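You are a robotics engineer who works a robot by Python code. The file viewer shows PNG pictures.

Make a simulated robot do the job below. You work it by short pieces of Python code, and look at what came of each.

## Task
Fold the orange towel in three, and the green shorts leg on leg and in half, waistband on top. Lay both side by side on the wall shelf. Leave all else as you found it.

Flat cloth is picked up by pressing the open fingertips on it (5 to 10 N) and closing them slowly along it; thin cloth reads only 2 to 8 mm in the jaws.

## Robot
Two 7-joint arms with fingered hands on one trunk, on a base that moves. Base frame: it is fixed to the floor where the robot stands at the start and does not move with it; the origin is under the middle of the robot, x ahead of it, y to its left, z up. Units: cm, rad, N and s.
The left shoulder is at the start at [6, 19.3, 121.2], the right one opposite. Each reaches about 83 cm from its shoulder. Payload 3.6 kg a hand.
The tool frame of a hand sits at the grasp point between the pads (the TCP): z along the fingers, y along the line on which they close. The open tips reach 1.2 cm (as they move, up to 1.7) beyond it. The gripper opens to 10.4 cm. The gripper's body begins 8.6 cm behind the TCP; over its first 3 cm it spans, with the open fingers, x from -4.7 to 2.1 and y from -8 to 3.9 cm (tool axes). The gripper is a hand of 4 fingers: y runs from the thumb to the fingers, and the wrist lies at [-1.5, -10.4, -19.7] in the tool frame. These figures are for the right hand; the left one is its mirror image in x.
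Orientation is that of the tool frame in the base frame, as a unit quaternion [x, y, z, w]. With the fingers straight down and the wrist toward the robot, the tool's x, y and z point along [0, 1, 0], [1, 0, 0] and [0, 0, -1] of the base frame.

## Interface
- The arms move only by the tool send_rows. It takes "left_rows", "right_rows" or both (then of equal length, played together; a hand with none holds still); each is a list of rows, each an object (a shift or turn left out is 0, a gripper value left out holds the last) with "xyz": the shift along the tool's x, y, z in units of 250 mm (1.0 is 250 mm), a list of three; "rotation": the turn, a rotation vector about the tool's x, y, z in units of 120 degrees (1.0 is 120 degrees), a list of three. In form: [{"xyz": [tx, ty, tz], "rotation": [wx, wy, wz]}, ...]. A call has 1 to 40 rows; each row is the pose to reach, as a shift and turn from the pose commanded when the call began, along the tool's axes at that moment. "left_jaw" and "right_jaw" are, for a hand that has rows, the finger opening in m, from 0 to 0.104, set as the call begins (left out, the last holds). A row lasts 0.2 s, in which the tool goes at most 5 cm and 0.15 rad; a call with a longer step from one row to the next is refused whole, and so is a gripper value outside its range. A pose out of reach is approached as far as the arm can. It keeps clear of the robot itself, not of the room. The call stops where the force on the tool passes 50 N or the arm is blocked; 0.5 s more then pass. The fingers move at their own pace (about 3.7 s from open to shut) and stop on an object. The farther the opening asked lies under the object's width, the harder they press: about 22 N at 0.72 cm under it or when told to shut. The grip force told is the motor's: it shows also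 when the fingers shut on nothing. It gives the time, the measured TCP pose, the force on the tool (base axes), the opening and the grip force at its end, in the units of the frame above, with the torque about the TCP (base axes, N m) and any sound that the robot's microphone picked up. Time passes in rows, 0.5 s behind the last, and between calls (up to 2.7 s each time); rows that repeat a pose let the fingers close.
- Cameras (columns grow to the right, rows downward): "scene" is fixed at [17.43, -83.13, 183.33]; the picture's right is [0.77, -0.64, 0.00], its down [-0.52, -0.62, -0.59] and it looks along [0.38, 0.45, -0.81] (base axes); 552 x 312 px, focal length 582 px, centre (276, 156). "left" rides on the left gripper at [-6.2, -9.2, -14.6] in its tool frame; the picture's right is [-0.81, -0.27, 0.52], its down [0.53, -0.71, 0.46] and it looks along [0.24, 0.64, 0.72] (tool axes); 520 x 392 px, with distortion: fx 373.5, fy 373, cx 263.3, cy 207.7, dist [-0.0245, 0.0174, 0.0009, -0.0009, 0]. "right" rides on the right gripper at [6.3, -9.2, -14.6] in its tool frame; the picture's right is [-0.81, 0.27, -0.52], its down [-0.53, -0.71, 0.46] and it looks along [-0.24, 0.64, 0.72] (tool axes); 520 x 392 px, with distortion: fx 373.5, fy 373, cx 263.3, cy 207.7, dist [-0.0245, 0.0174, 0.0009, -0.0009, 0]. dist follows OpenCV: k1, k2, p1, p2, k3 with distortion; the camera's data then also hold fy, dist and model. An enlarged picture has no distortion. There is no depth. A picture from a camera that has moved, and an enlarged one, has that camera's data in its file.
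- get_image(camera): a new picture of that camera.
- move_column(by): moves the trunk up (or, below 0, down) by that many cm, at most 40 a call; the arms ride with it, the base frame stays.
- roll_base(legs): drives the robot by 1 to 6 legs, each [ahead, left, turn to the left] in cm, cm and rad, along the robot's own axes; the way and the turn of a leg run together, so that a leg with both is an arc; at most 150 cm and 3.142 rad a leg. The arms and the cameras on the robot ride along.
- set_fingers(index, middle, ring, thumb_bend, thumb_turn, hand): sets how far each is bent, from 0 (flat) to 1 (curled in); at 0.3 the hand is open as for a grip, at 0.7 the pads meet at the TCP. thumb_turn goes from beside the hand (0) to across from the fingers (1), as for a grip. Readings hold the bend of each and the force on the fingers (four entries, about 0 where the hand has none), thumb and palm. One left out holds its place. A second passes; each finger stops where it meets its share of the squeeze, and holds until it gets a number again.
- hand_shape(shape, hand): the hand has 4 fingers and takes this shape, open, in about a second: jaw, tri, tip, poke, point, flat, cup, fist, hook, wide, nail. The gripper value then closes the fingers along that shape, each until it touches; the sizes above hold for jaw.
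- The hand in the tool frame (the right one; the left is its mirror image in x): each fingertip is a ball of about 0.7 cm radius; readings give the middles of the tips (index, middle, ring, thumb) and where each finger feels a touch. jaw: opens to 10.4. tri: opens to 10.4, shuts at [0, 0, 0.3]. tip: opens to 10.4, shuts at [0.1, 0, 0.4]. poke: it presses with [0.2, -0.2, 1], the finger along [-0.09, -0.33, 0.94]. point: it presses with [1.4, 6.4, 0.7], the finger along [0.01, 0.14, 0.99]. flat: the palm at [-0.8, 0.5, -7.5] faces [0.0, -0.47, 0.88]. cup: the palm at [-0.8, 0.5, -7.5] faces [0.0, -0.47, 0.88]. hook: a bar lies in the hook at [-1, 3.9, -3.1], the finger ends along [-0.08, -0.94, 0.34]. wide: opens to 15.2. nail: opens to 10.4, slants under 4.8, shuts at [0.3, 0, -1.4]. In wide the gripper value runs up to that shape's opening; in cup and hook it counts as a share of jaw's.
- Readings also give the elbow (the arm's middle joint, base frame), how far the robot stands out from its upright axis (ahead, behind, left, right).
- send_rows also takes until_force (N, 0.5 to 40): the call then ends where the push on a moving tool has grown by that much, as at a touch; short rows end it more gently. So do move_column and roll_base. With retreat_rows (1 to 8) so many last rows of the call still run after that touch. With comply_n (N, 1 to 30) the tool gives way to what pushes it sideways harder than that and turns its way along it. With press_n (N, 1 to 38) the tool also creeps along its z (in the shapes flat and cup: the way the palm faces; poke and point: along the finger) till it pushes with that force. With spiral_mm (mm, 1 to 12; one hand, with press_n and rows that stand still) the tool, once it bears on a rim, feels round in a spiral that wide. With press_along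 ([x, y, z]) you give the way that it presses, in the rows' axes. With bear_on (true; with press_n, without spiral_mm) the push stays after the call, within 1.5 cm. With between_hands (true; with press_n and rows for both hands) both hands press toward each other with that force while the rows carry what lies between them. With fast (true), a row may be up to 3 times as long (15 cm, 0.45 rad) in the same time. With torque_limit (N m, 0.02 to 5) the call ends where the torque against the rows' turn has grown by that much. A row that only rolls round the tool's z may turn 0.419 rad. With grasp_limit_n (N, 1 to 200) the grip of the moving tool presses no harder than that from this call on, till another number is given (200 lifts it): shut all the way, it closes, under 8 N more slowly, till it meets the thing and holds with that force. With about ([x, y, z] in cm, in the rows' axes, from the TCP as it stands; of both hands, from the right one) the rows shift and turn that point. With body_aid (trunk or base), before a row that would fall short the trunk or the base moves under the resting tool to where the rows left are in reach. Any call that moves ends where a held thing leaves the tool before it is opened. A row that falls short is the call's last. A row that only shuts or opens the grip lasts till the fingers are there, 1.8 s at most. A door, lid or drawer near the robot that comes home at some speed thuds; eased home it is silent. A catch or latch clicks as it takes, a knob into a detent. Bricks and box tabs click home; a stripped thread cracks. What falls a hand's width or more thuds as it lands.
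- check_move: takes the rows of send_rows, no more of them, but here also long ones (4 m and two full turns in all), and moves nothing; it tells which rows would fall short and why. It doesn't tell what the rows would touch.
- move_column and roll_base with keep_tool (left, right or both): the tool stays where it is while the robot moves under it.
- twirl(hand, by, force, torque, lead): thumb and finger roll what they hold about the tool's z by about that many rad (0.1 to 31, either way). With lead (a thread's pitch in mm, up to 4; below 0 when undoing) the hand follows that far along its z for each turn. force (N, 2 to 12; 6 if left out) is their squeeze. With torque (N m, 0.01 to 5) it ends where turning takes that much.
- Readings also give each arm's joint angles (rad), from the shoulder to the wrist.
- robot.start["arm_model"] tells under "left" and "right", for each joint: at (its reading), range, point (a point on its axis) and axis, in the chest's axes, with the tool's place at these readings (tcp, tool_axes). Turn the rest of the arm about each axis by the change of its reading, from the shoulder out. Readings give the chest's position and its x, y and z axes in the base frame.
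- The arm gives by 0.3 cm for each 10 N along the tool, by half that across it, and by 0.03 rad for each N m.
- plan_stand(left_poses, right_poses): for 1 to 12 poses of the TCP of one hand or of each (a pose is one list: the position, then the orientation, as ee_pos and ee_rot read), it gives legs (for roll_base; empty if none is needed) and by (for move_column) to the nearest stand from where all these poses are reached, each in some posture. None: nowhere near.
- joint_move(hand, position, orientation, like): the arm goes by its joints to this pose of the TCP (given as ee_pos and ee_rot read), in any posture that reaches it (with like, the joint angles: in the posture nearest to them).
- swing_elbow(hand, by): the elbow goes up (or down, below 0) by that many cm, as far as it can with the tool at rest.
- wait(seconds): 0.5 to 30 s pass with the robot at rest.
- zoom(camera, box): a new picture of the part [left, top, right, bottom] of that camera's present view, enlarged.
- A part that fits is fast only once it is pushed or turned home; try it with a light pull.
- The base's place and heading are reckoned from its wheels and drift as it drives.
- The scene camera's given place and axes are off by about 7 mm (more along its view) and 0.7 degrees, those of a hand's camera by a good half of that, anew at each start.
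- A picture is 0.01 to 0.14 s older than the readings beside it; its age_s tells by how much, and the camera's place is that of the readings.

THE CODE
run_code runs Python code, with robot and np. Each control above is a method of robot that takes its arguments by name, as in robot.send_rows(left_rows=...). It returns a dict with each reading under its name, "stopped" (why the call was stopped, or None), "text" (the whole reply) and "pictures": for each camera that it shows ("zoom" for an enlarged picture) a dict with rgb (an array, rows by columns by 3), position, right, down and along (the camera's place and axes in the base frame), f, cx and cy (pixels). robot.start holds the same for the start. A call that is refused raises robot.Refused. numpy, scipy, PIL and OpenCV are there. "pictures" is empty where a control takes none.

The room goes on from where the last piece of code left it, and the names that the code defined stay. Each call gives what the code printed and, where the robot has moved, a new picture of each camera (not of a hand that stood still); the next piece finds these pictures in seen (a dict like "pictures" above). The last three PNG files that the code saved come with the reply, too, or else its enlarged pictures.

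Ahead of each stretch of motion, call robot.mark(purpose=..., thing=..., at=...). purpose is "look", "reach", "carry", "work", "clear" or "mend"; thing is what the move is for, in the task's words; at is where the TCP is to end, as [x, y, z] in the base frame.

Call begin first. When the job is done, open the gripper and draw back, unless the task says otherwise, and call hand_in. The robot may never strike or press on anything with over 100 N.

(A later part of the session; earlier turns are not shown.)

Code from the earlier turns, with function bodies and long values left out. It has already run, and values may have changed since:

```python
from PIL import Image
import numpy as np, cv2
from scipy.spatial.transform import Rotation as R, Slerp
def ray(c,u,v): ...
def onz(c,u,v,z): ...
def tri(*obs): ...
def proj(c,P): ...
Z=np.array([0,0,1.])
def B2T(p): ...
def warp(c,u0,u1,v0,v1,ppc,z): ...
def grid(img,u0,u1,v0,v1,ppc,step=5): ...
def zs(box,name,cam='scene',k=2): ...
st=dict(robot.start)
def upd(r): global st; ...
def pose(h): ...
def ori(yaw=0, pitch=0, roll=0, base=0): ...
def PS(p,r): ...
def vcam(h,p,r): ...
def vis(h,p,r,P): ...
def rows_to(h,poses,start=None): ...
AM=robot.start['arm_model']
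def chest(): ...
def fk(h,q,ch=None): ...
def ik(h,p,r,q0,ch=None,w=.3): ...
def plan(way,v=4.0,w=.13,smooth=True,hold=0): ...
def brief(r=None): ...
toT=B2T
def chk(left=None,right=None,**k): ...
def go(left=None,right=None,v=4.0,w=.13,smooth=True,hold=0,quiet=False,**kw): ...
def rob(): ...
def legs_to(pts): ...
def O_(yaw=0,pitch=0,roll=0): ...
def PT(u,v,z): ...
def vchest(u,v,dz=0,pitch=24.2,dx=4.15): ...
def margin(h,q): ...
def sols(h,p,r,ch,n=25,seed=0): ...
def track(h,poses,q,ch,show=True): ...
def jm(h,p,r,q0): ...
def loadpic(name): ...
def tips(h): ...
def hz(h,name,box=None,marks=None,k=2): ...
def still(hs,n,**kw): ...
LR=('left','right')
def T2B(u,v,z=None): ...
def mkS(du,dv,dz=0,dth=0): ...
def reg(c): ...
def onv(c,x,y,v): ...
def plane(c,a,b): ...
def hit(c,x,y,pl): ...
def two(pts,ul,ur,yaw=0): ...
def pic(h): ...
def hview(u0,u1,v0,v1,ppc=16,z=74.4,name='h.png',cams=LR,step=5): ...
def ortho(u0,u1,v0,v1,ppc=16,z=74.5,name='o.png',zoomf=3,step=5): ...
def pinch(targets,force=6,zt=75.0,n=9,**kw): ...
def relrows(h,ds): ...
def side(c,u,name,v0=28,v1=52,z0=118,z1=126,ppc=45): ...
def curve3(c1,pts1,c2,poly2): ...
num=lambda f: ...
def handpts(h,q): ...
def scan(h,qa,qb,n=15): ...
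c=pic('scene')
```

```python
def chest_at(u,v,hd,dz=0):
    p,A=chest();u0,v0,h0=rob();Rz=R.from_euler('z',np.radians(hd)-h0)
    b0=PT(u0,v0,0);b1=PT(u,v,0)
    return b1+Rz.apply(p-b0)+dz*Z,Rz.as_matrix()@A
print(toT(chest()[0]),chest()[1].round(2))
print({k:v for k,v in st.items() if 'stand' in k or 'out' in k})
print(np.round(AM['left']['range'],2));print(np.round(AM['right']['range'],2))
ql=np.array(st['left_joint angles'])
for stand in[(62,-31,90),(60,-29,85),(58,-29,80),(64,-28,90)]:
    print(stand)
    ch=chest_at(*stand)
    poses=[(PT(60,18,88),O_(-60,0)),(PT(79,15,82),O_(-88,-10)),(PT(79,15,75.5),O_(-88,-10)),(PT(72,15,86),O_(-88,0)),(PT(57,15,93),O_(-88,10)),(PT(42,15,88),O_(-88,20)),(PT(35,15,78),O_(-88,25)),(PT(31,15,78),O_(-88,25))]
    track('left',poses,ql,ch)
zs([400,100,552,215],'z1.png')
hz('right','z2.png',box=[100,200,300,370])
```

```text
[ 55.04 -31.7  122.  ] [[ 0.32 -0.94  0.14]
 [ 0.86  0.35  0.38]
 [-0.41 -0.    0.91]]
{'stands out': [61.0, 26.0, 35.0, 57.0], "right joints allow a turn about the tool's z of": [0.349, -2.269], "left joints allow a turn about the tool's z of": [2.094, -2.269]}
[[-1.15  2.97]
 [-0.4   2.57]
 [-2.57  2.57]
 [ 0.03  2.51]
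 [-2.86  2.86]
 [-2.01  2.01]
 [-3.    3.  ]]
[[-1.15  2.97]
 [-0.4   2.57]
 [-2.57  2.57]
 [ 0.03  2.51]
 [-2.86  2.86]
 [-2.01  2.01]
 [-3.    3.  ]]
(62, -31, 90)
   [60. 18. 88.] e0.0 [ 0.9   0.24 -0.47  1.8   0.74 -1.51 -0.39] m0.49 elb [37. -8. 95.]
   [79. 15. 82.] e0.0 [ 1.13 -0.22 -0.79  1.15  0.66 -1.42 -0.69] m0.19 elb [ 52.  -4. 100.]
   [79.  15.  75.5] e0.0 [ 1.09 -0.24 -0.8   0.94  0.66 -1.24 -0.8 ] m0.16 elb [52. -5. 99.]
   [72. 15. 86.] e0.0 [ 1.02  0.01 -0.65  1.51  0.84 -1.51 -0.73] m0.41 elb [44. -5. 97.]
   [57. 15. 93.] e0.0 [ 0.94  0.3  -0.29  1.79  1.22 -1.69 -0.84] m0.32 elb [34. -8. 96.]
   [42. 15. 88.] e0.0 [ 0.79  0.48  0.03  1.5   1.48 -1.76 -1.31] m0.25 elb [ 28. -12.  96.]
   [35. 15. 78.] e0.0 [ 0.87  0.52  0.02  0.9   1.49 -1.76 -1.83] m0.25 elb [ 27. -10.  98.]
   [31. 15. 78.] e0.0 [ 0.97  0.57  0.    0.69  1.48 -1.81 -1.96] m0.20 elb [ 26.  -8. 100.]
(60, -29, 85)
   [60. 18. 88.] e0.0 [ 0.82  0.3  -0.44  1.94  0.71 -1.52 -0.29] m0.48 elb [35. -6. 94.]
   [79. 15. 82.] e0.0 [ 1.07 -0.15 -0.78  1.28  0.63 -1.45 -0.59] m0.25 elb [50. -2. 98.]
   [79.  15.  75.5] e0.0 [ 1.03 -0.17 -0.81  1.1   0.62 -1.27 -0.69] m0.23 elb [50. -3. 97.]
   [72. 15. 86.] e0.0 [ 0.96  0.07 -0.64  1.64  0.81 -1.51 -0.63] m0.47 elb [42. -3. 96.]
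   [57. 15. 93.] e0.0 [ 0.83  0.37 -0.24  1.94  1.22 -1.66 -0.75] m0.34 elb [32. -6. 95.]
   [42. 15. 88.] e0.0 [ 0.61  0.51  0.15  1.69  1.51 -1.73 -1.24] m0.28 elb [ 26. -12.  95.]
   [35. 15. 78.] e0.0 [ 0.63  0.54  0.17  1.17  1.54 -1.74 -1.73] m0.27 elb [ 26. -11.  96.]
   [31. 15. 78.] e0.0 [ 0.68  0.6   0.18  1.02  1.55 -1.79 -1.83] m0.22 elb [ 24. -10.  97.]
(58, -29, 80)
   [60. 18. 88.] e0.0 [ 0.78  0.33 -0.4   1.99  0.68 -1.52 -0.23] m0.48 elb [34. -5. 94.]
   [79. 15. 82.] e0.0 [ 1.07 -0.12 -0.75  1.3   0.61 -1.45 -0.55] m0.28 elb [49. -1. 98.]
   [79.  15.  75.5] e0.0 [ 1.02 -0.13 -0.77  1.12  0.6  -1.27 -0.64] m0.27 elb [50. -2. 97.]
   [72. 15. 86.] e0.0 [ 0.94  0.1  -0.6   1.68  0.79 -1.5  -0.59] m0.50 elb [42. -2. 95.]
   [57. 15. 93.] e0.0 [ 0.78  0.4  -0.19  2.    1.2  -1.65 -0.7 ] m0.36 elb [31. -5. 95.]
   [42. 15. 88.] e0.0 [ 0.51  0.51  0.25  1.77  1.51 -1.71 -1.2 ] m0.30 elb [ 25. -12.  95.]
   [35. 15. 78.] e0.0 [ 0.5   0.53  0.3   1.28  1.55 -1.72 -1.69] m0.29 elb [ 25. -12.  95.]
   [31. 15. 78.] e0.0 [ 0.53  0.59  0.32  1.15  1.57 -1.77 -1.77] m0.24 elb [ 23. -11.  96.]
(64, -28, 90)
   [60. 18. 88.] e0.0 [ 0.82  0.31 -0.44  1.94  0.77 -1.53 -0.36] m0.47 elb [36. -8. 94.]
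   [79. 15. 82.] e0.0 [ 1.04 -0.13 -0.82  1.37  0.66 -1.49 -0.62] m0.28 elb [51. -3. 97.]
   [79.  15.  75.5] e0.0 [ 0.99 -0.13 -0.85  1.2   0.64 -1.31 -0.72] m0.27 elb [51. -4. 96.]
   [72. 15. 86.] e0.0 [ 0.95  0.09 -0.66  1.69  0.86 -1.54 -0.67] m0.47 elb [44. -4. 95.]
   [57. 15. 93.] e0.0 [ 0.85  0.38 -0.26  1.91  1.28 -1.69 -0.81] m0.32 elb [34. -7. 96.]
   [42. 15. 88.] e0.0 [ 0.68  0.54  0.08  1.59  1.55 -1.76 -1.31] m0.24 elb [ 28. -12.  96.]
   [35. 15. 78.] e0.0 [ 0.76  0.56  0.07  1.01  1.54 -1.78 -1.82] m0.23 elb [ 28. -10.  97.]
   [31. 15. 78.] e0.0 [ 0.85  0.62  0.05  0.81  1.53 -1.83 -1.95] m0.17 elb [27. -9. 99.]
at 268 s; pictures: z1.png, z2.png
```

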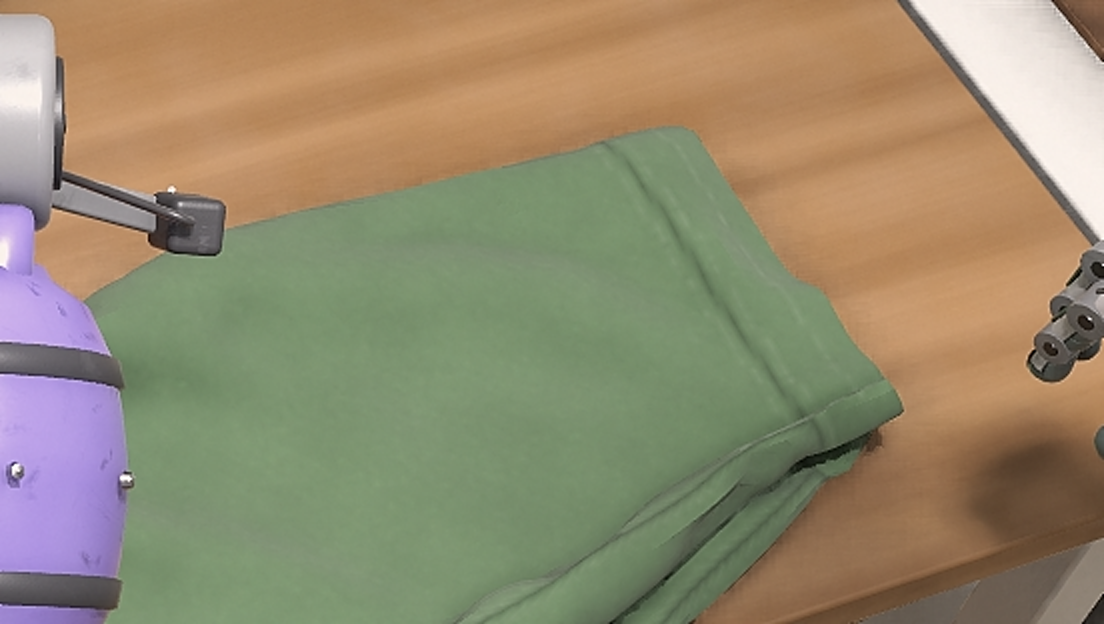

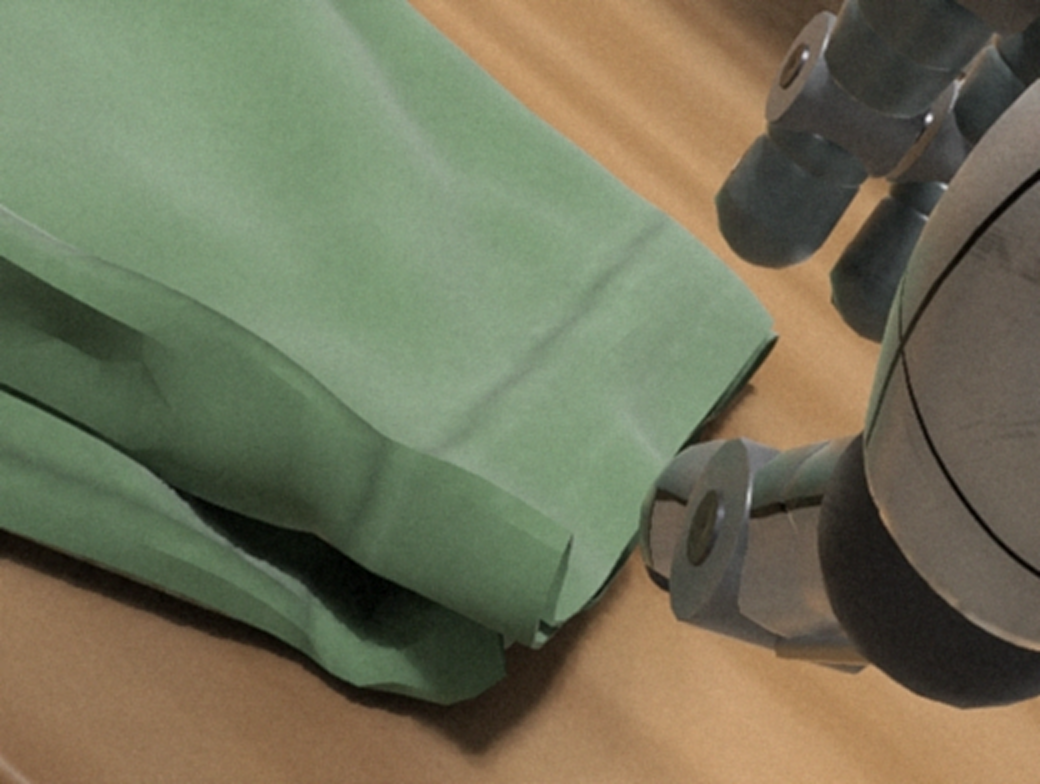

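```python
cs=reg(zs([400,100,552,215],'z1.png'));cr=hz('right','z2.png',box=[100,200,300,370])
print(cs['rgb'].shape,cr['rgb'].shape)
def tr(a,b):
    return tri(cs,(a[0]/2,a[1]/2),cr,(b[0]/2,b[1]/2))
for nm,a,b in[('lip top',(885,378),(572,537)),('lip low',(903,410),(535,645)),('lip band top',(810,416),(390,440)),('lip band low',(822,452),(345,545)),('far corner',(692,130),(775,335)),('far band',(603,145),(660,217))]:
    try:print(nm,tr(a,b))
    except Exception as e:print(e);break
```

```text
(312, 552, 3) (392, 520, 3)
too many values to unpack (expected 3)
at 268 s; pictures: z1.png, z2.png
```

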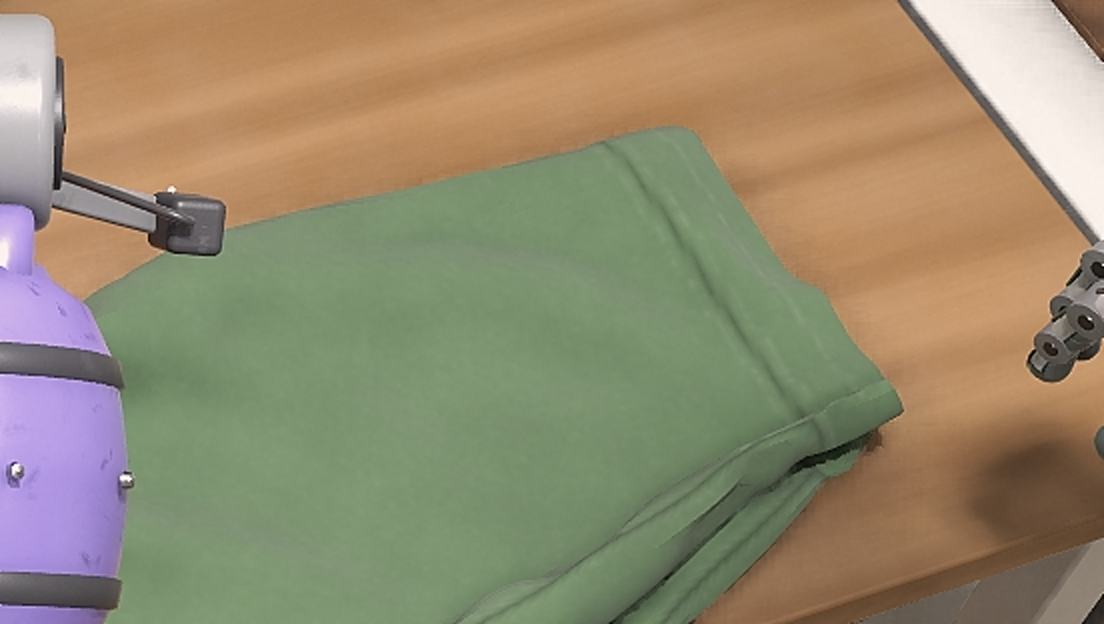

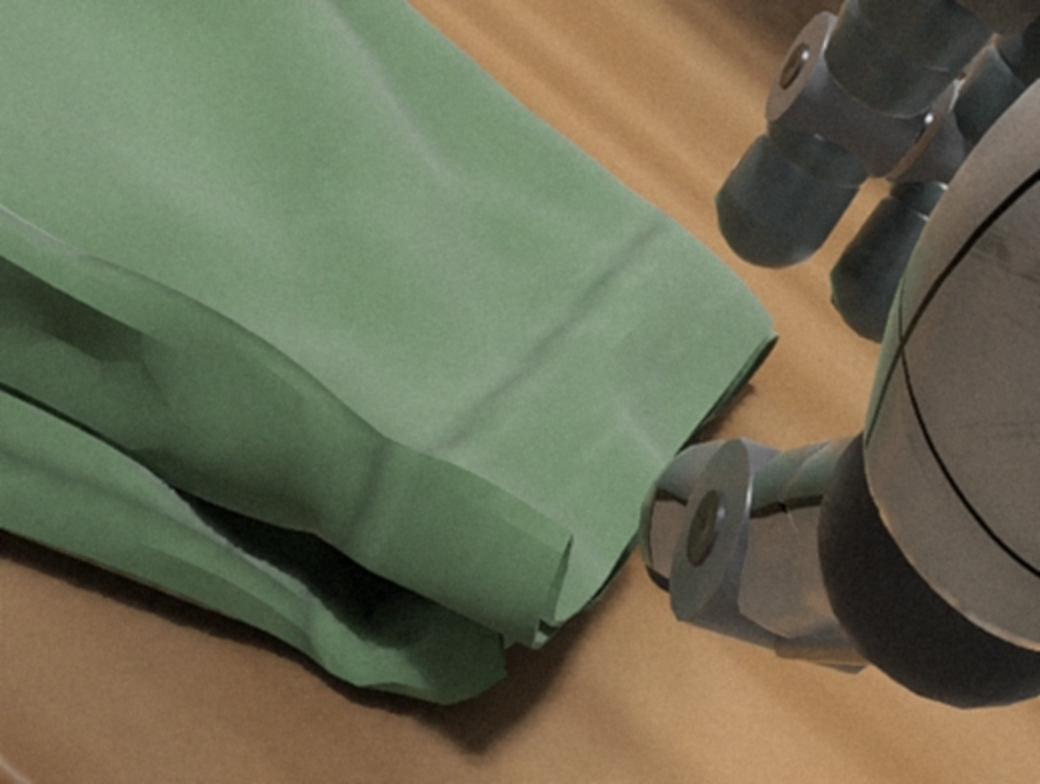

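```python
def tr(a,b):
    X,e=tri((cs,a[0]/2,a[1]/2),(cr,b[0]/2,b[1]/2));return toT(X),e
for nm,a,b in[('lip top',(885,378),(572,537)),('lip top b',(903,410),(572,537)),('lip low',(903,410),(535,645)),('lip band top',(810,416),(390,440)),('lip band low',(822,452),(345,545)),('far corner',(692,130),(775,335)),('far band',(603,145),(660,217)),('lower corner',(850,470),(450,702)),('lower band',(820,477),(325,665))]:
    print(nm,tr(a,b))
print(toT(cs['position']),toT(cr['position']))
zs([465,150,535,195],'z1.png')
hz('right','z2.png',box=[160,290,260,365])
zs([380,160,520,250],'z3.png')
```

```text
lip top (array([77.67,  6.51, 78.7 ]), [0.24, 0.24])
lip top b (array([77.31,  4.88, 79.4 ]), [0.17, 0.17])
lip low (array([78.28,  5.45, 77.5 ]), [0.27, 0.27])
lip band top (array([74.26,  6.21, 78.  ]), [0.19, 0.19])
lip band low (array([74.8 ,  5.34, 76.6 ]), [0.13, 0.13])
far corner (array([78.78, 21.95, 76.2 ]), [0.26, 0.26])
far band (array([74.56, 22.42, 76.5 ]), [0.2, 0.2])
lower corner (array([77.35,  5.64, 74.5 ]), [0.51, 0.51])
lower band (array([75.62,  5.43, 74.2 ]), [0.03, 0.03])
[  4.81 -44.8  183.33] [ 76.9  -17.57  95.44]
at 268 s; pictures: z1.png, z2.png, z3.png
```

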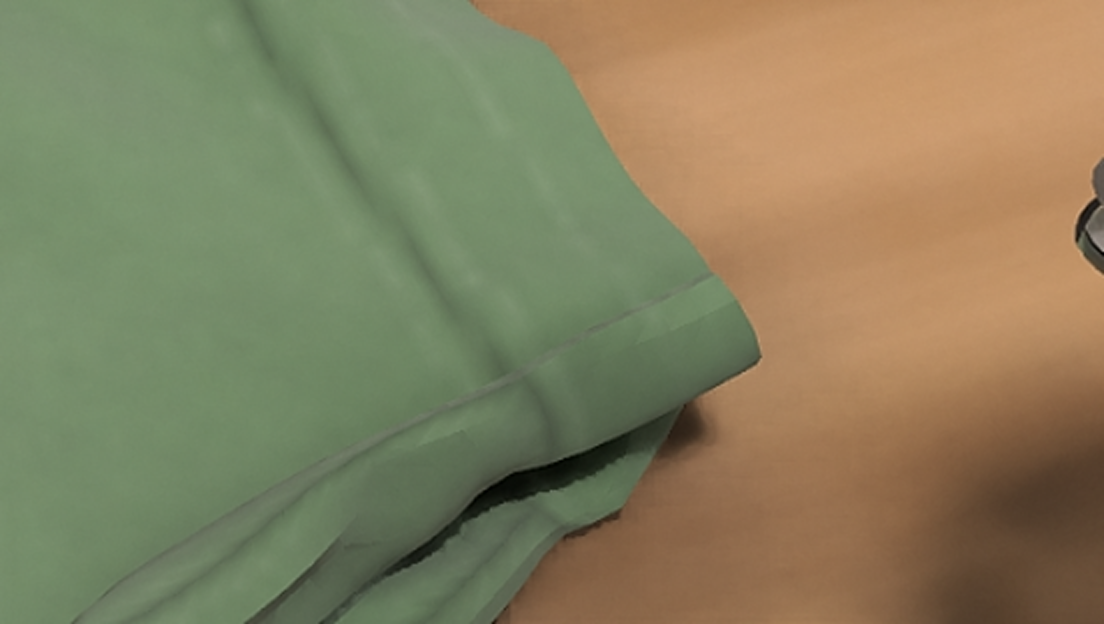

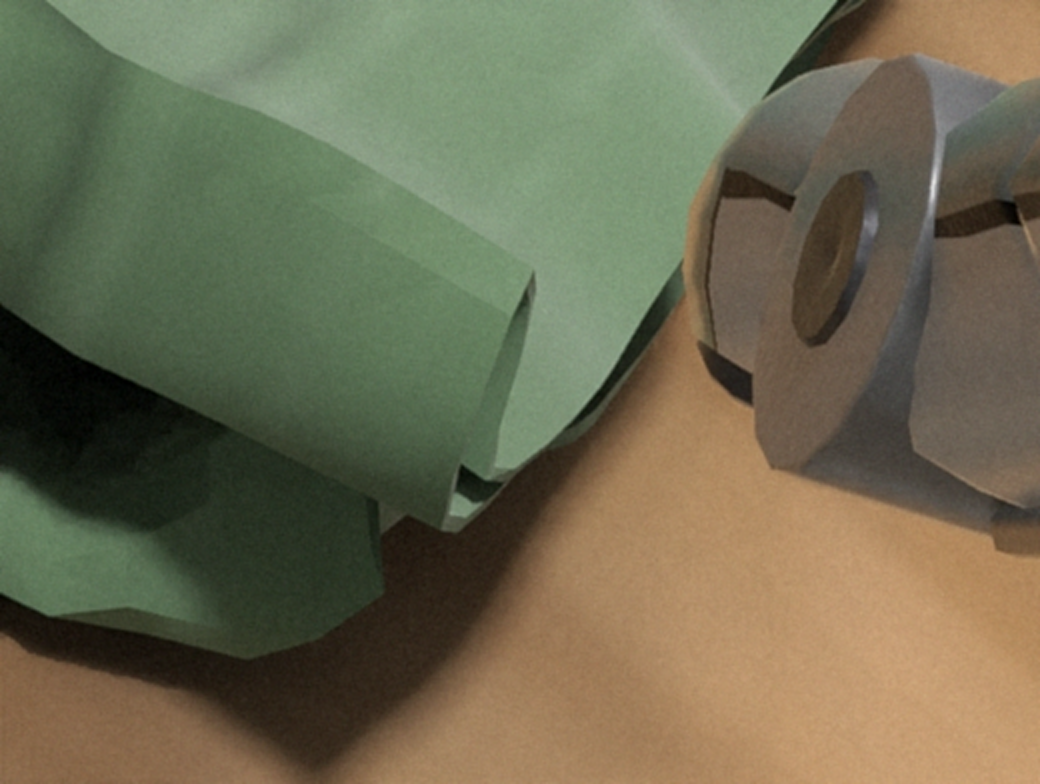

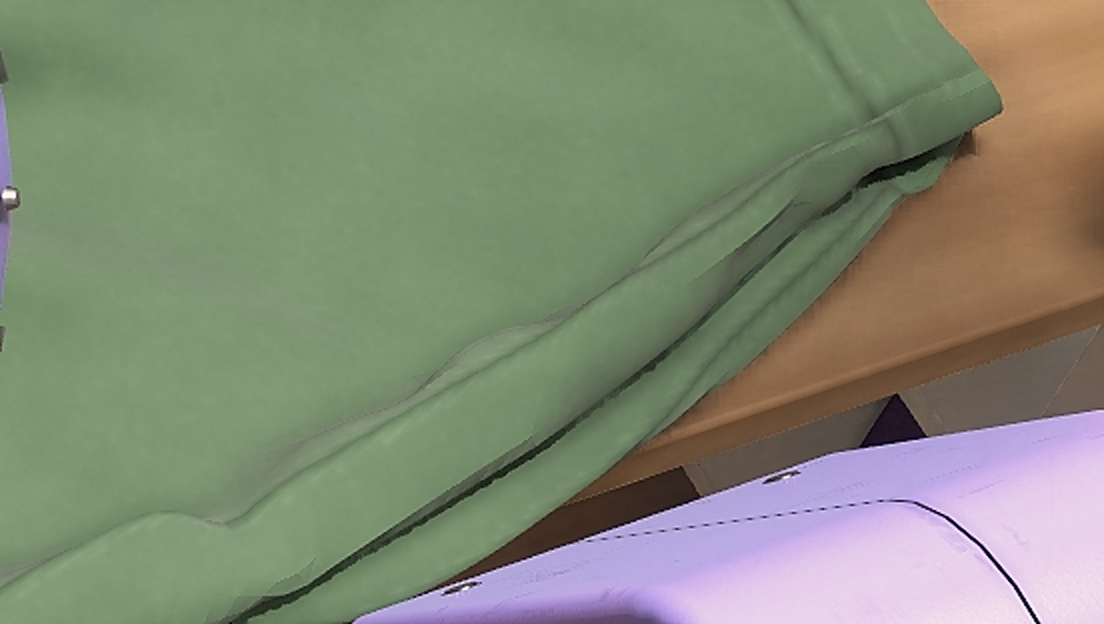

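```python
zs([345,205,455,275],'z1.png')
hz('right','z2.png',box=[0,170,240,360])
zs([400,180,490,235],'z3.png')
```

```text
at 268 s; pictures: z1.png, z2.png, z3.png
```

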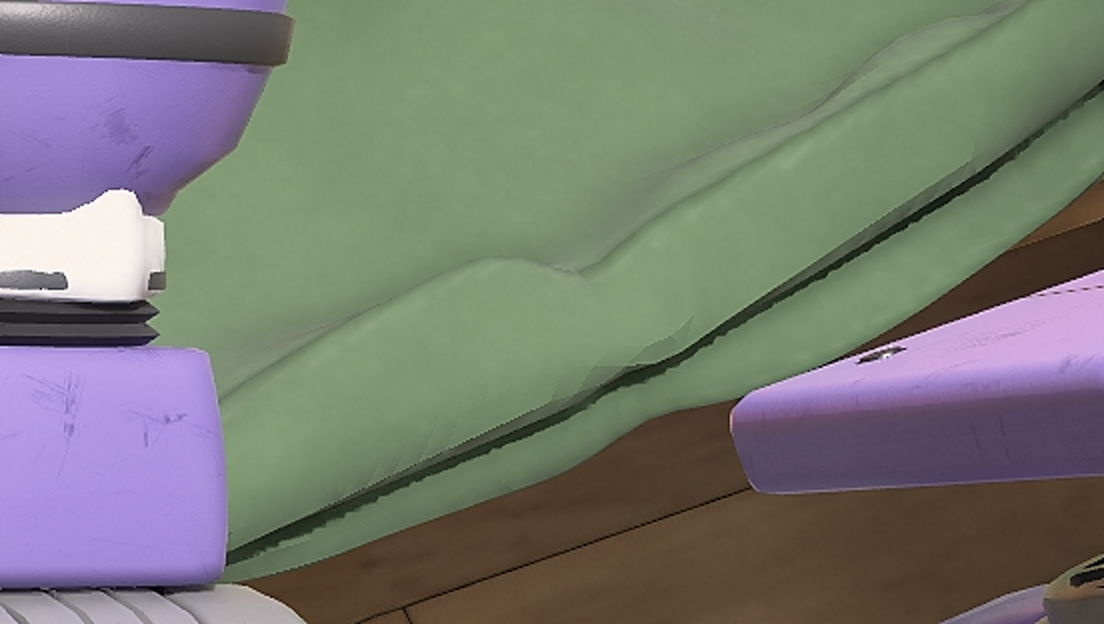

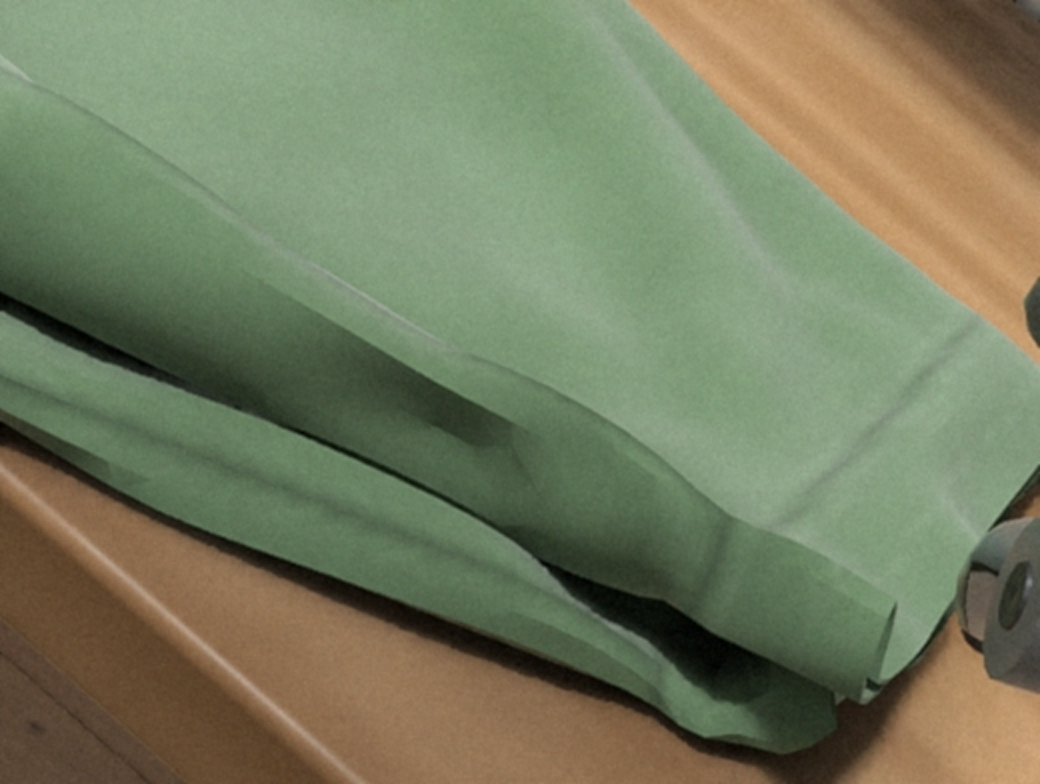

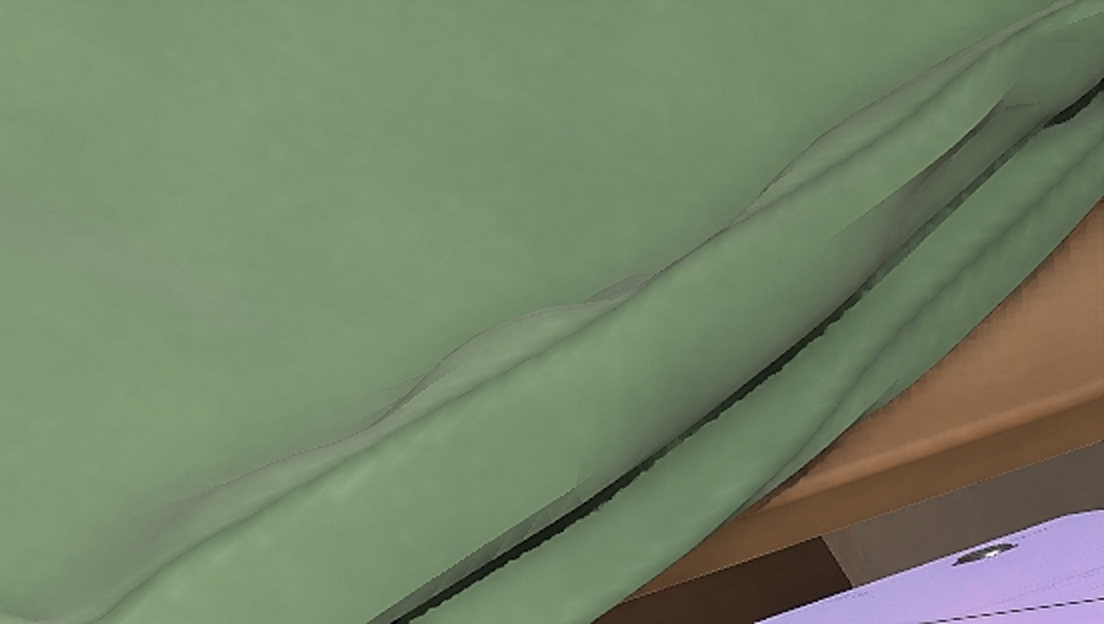

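```python
c1=reg(zs([400,180,490,235],'z3.png'));c2=hz('right','z2.png',box=[0,170,240,360])
for x in curve3(c1,[(350,460),(500,370),(640,285),(850,155),(1040,15)],c2,[(0,65),(120,140),(250,240),(450,350),(560,390),(640,440),(730,515),(895,600)]):print('top',x)
for x in curve3(c1,[(450,595),(650,460),(850,300),(1000,165)],c2,[(0,295),(250,405),(530,555),(660,600),(720,640)]):print('base',x)
c3=reg(zs([345,205,455,275],'z1.png'))
for p in[(230,400),(370,310),(490,260),(590,272),(720,180)]:print('seam',toT(onz(c3,p[0]/2,p[1]/2,77)))
for p in[(230,555),(450,460),(680,355),(850,250)]:print('edge',toT(onz(c3,p[0]/2,p[1]/2,75.5)))
for p in[(250,580),(450,510),(660,412),(850,350)]:print('lower edge',toT(onz(c3,p[0]/2,p[1]/2,74.3)))
chk(left=[(PT(44,8,81),O_(-10,5)),(PT(44,6,77.6),O_(-5,5)),(PT(44,-5,77),O_(-5,5))],right=[(PT(69,11,84),O_(15,10)),(PT(69,9,77.8),O_(15,8)),(PT(72,-2,77),O_(15,8))])
```

```text
top (array([57.13,  4.67, 74.6 ]), 1.41)
top (array([59.04,  3.56, 76.8 ]), 0.43)
top (array([61.63,  3.46, 77.7 ]), 0.0)
top (array([67. ,  4.8, 77.5]), 0.0)
top (array([71.83,  6.16, 77.9 ]), 0.0)
base (array([59.58,  3.55, 70.9 ]), 1.93)
base (array([62.06,  2.01, 74.3 ]), 0.51)
base (array([66.28,  2.72, 75.8 ]), 0.01)
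base (array([70.75,  4.48, 75.5 ]), 0.01)
seam [39.77  0.46 77.  ]
seam [43.76  1.48 77.  ]
seam [46.94  1.73 77.  ]
seam [48.98  0.67 77.  ]
seam [52.95  1.83 77.  ]
edge [38.64 -2.44 75.5 ]
edge [44.37 -1.97 75.5 ]
edge [50.57 -1.33 75.5 ]
edge [55.62 -0.21 75.5 ]
lower edge [39.19 -2.69 74.3 ]
lower edge [44.25 -2.64 74.3 ]
lower edge [49.95 -2.02 74.3 ]
lower edge [54.9  -2.07 74.3 ]
12 rows: every row is in reach
at 268 s; pictures: scene, z3.png, z2.png, z1.png
```

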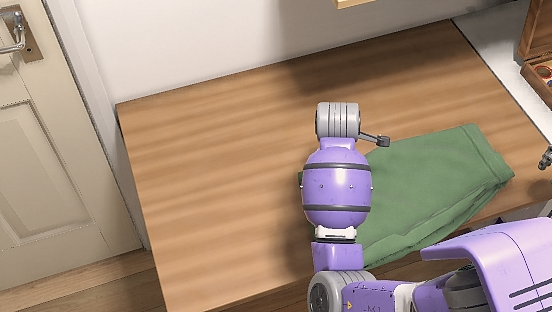

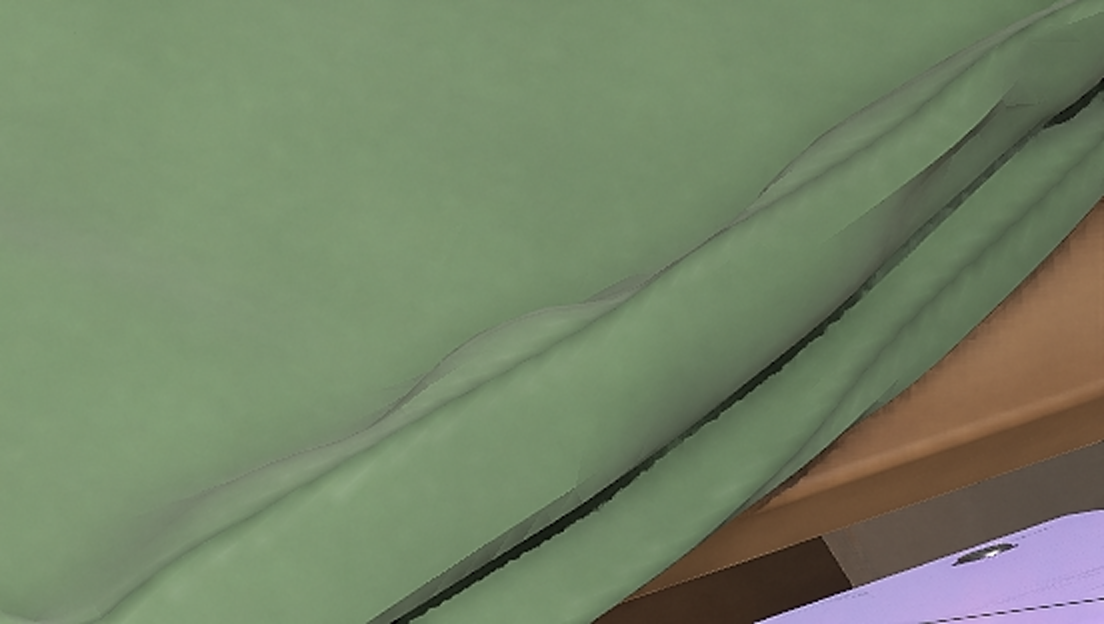

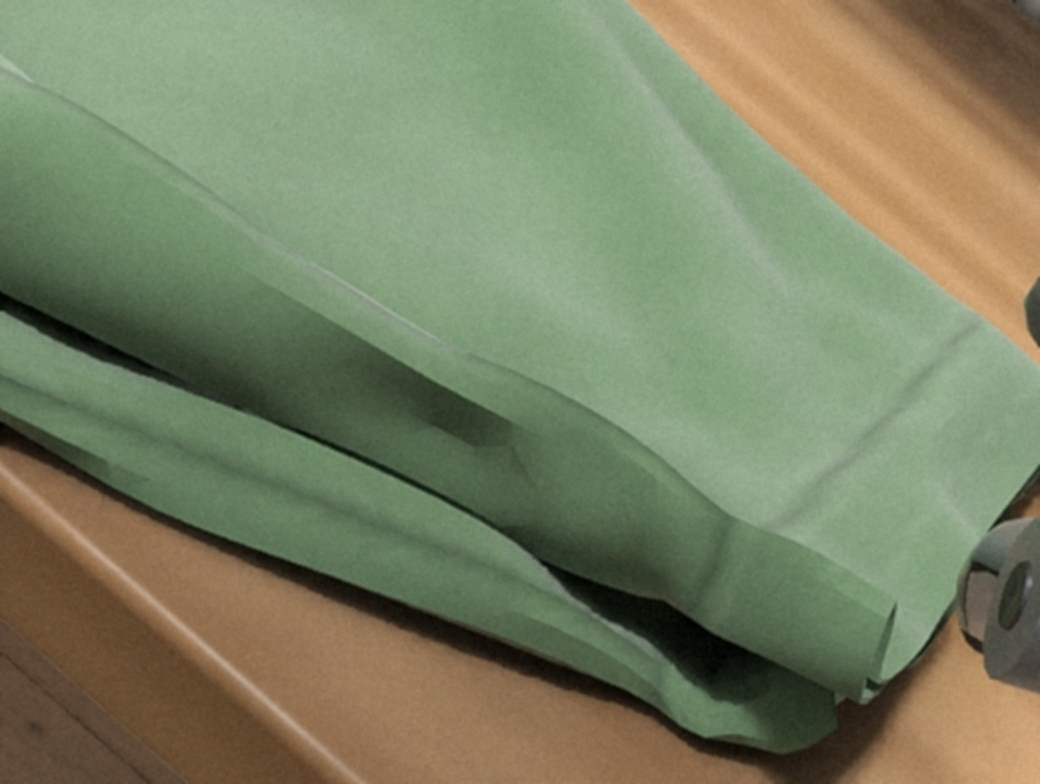

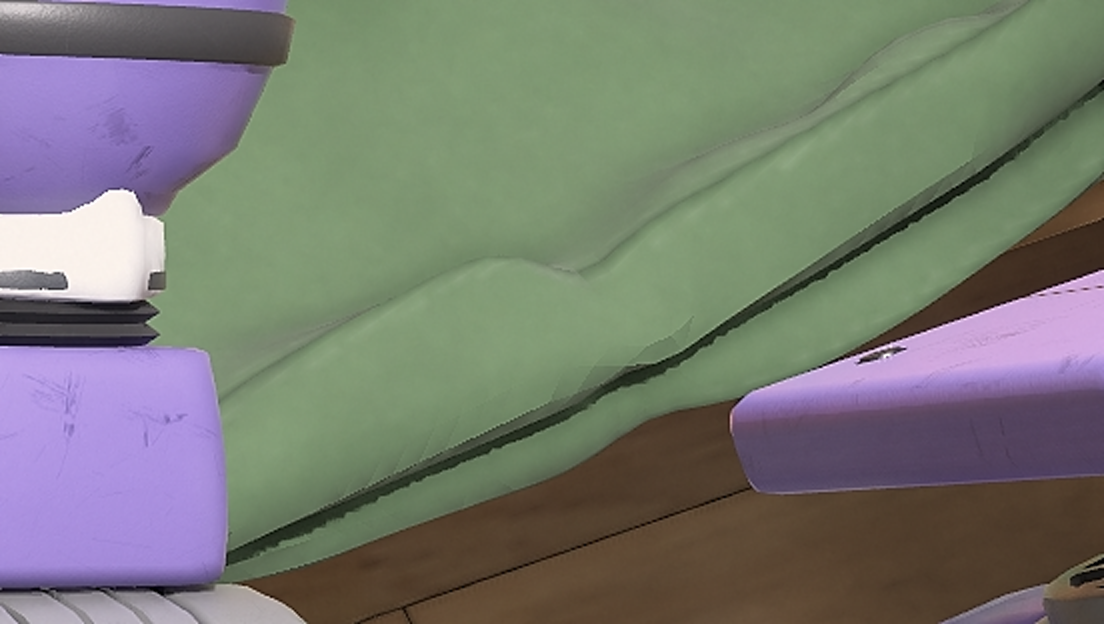

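```python
robot.mark(purpose='work',thing='green shorts',at=PT(75.3,-1,77).tolist())
L=[(PT(46,19,88),O_(-42,0)),(PT(48,19,88),O_(-48,0))];Rr=[(PT(74,9,84),O_(16,14)),(PT(73.3,11.6,78.1),O_(15,6))]
if chk(left=L,right=Rr):
    go(left=L,right=Rr,v=3.5)
    Rr=[(PT(74,6.5,77.8),O_(15,6)),(PT(74.6,3,77.1),O_(15,6)),(PT(75.2,-0.5,76.8),O_(15,6)),(PT(76.5,-2.5,79),O_(16,9)),(PT(78,-2,85),O_(22,22))]
    if chk(right=Rr):
        go(right=Rr,v=1.3)
zs([400,100,552,215],'z1.png');hz('right','z2.png',box=[0,130,300,380])
```

```text
5 rows: every row is in reach
t 269.5 stopped: None
left T [48.05 19.04 88.03] F [0.1, -0.1, -0.3] gap 2.96 grip 0.0 q [ 0.98  0.26 -0.39  1.64  0.71 -1.44 -0.35] elb [ 28.81 -11.57  96.7 ]
right T [73.26 11.57 78.1 ] F [0.0, -0.2, 0.3] gap 2.32 grip 0.1 q [ 0.84  0.93 -0.98  1.94  0.31 -0.83  0.85] elb [ 97.93 -20.01 103.1 ]
6 rows: every row is in reach
t 273.3 stopped: None
left T [48.04 19.04 88.03] F [-0.1, -0.1, -0.2] gap 2.96 grip 0.0 q [ 0.98  0.26 -0.39  1.64  0.71 -1.44 -0.35] elb [ 28.81 -11.57  96.8 ]
right T [77.99 -2.01 85.04] F [0.1, -0.1, 0.5] gap 2.32 grip 0.0 q [ 0.13  1.52 -0.74  2.38 -0.78 -0.62  1.85] elb [105.37 -28.88 117.3 ]
at 273 s; pictures: scene, right, left, z1.png, z2.png
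```

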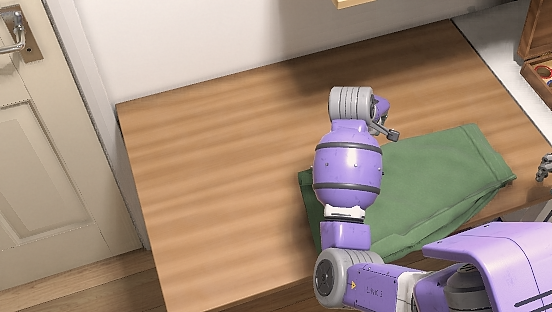

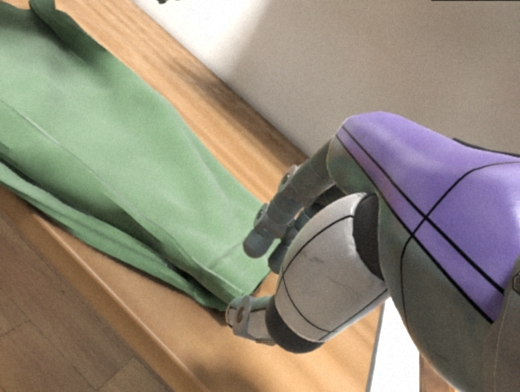

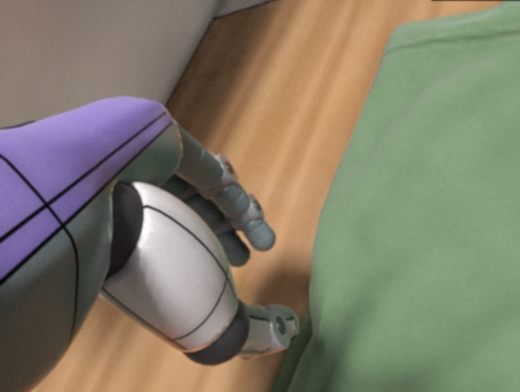

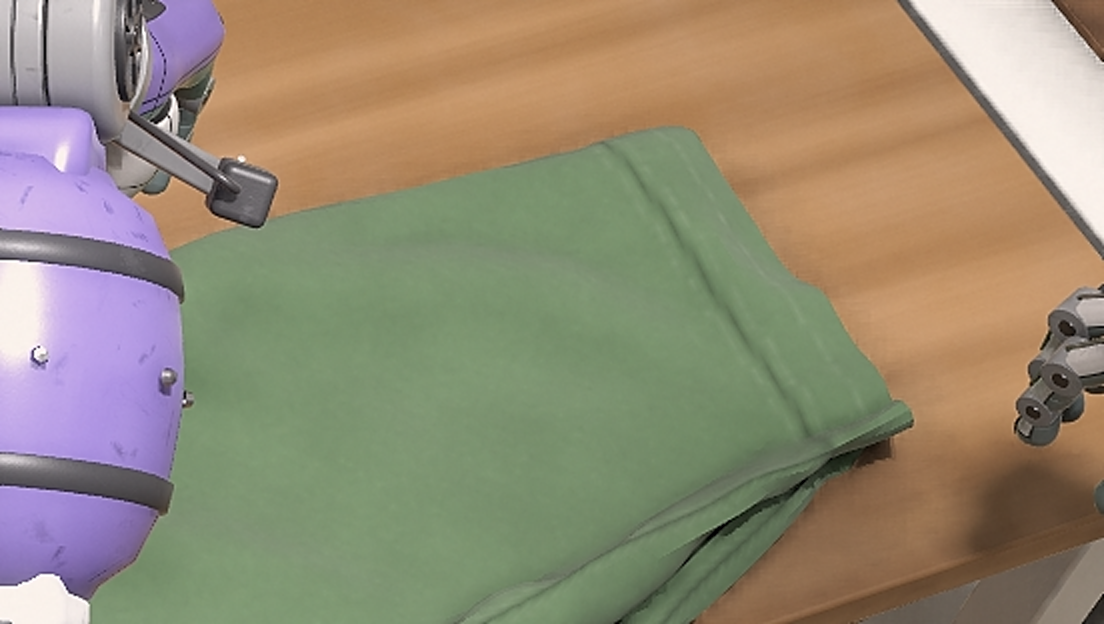

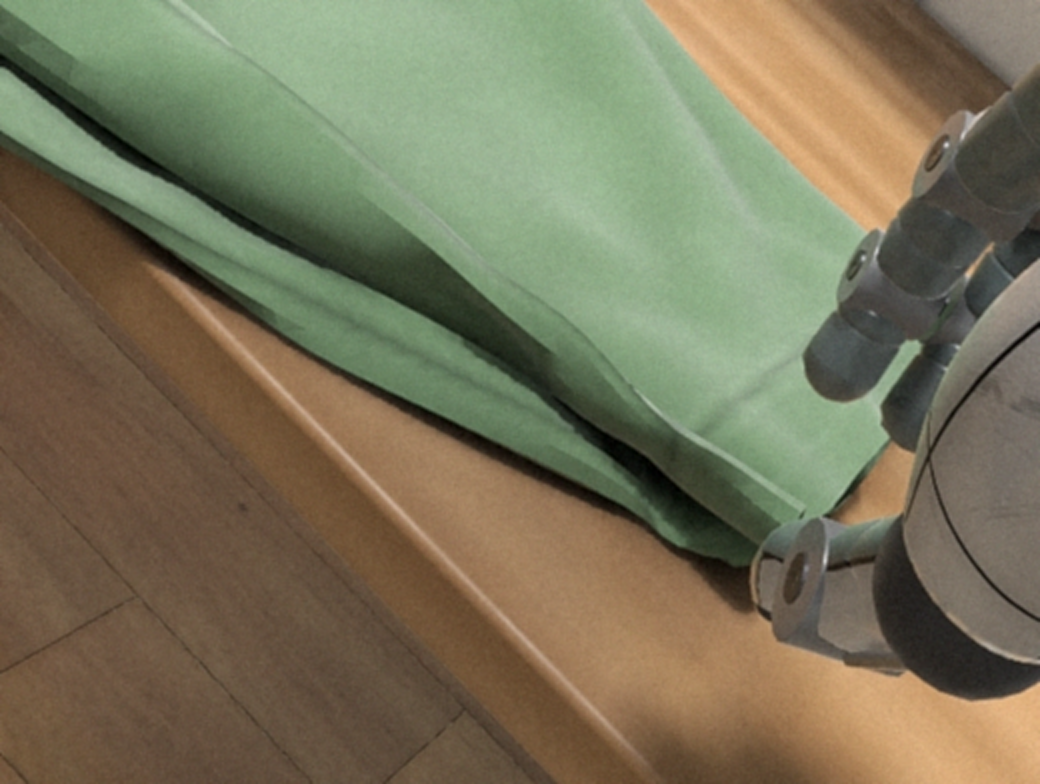

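```python
zs([280,160,380,270],'z1.png');hz('right','z2.png',box=[0,0,150,113])
ortho(25,60,-10,30,16,name='o.png',zoomf=4)
```

```text
at 273 s; pictures: z1.png, z2.png, o.png
```

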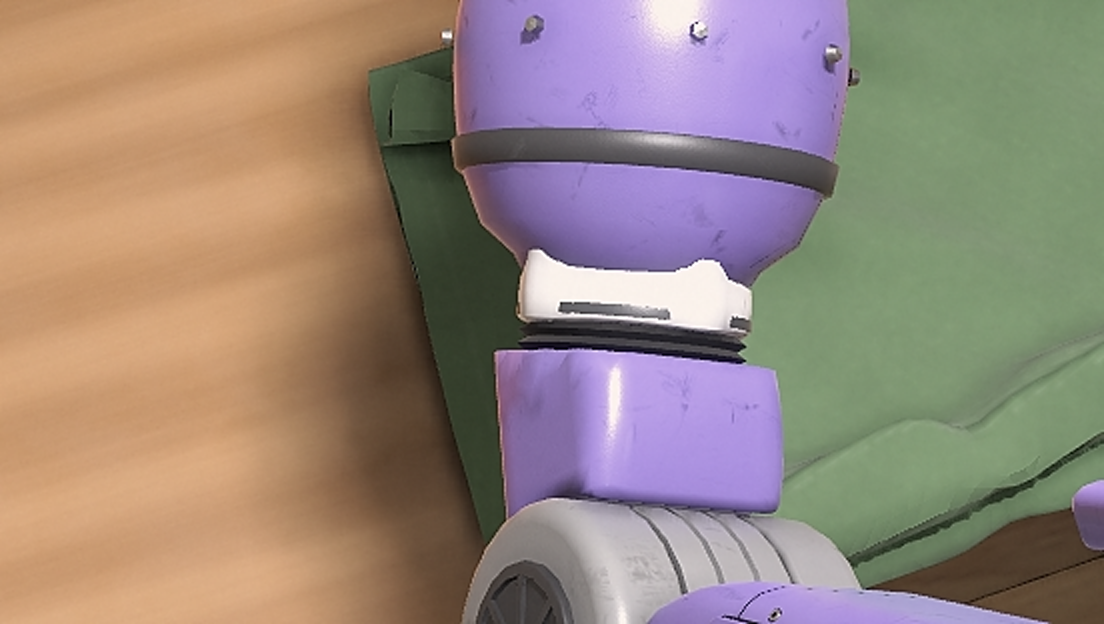

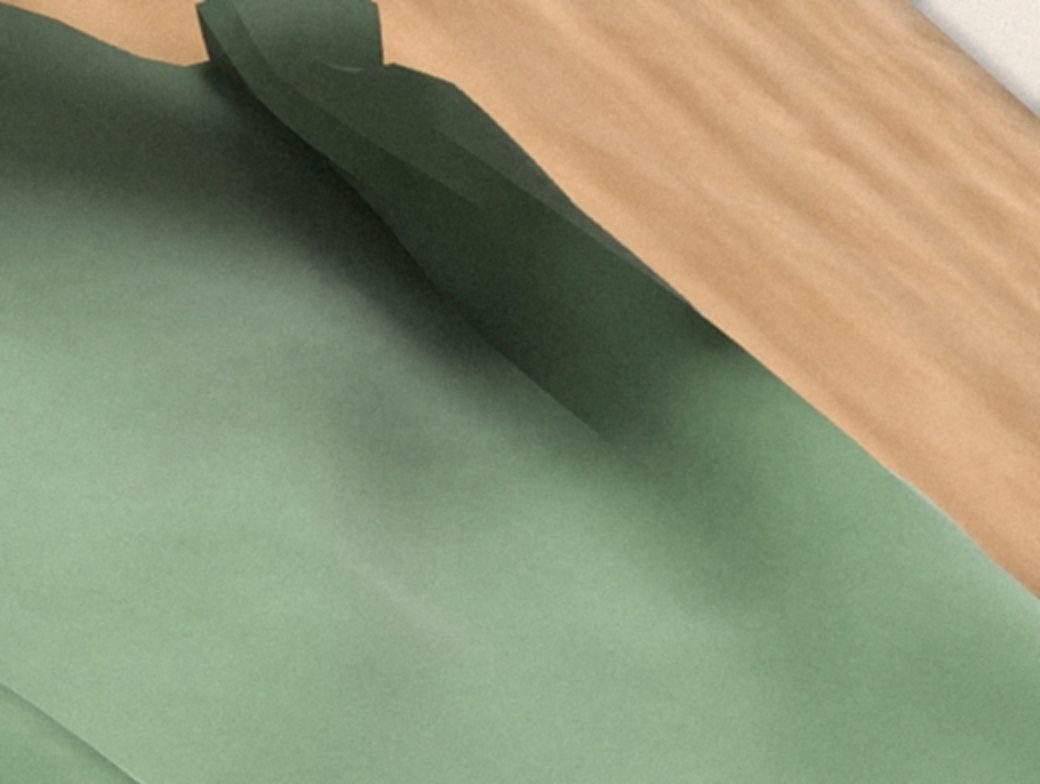

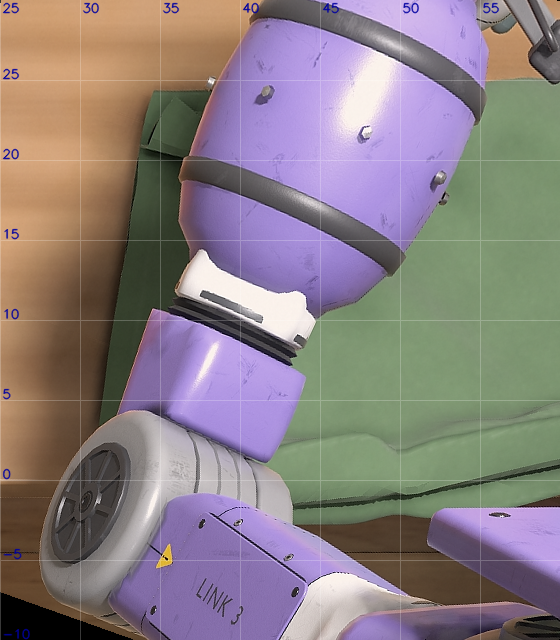

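```python
robot.mark(purpose='reach',thing='green shorts',at=PT(79,14,75.6).tolist())
r=upd(robot.roll_base(legs=legs_to([(62.5,-29,90)])));print(r['stopped'],rob());brief()
L=[(PT(70,18,86.5),O_(-74,-3)),(PT(78.5,14.5,81),O_(-89,-8))]
if chk(left=L):
    go(left=L,v=4,left_jaw=0.04)
hz('left','z1.png',box=[150,130,450,380]);hz('right','z2.png',box=[40,110,340,340])
hview(65,95,-2,30,20,z=75.2,name='h.png')
```

```text
None (np.float64(62.03), np.float64(-28.98), np.float64(1.563301838154849))
t 274.9 stopped: None
left T [55.68 25.97 88.03] F [0.1, -0.1, -0.3] gap 2.96 grip 0.1 q [ 0.98  0.26 -0.39  1.64  0.71 -1.44 -0.35] elb [36.24 -4.55 96.8 ]
right T [85.54  4.75 84.97] F [0.0, 0.1, 0.3] gap 2.32 grip 0.1 q [ 0.13  1.52 -0.74  2.38 -0.78 -0.62  1.85] elb [112.66 -22.35 117.2 ]
7 rows: every row is in reach
t 276.8 stopped: None
left T [78.49 14.46 81.  ] F [0.0, -0.4, -0.3] gap 3.84 grip 0.0 q [ 1.18 -0.04 -1.04  1.3   0.88 -1.29 -0.54] elb [47.12 -0.53 99.7 ]
right T [85.52  4.77 85.  ] F [0.2, -0.1, 0.4] gap 2.32 grip 0.0 q [ 0.13  1.52 -0.74  2.38 -0.78 -0.62  1.85] elb [112.75 -22.31 117.2 ]
at 277 s; pictures: scene, right, left, z1.png, z2.png, h.png
```

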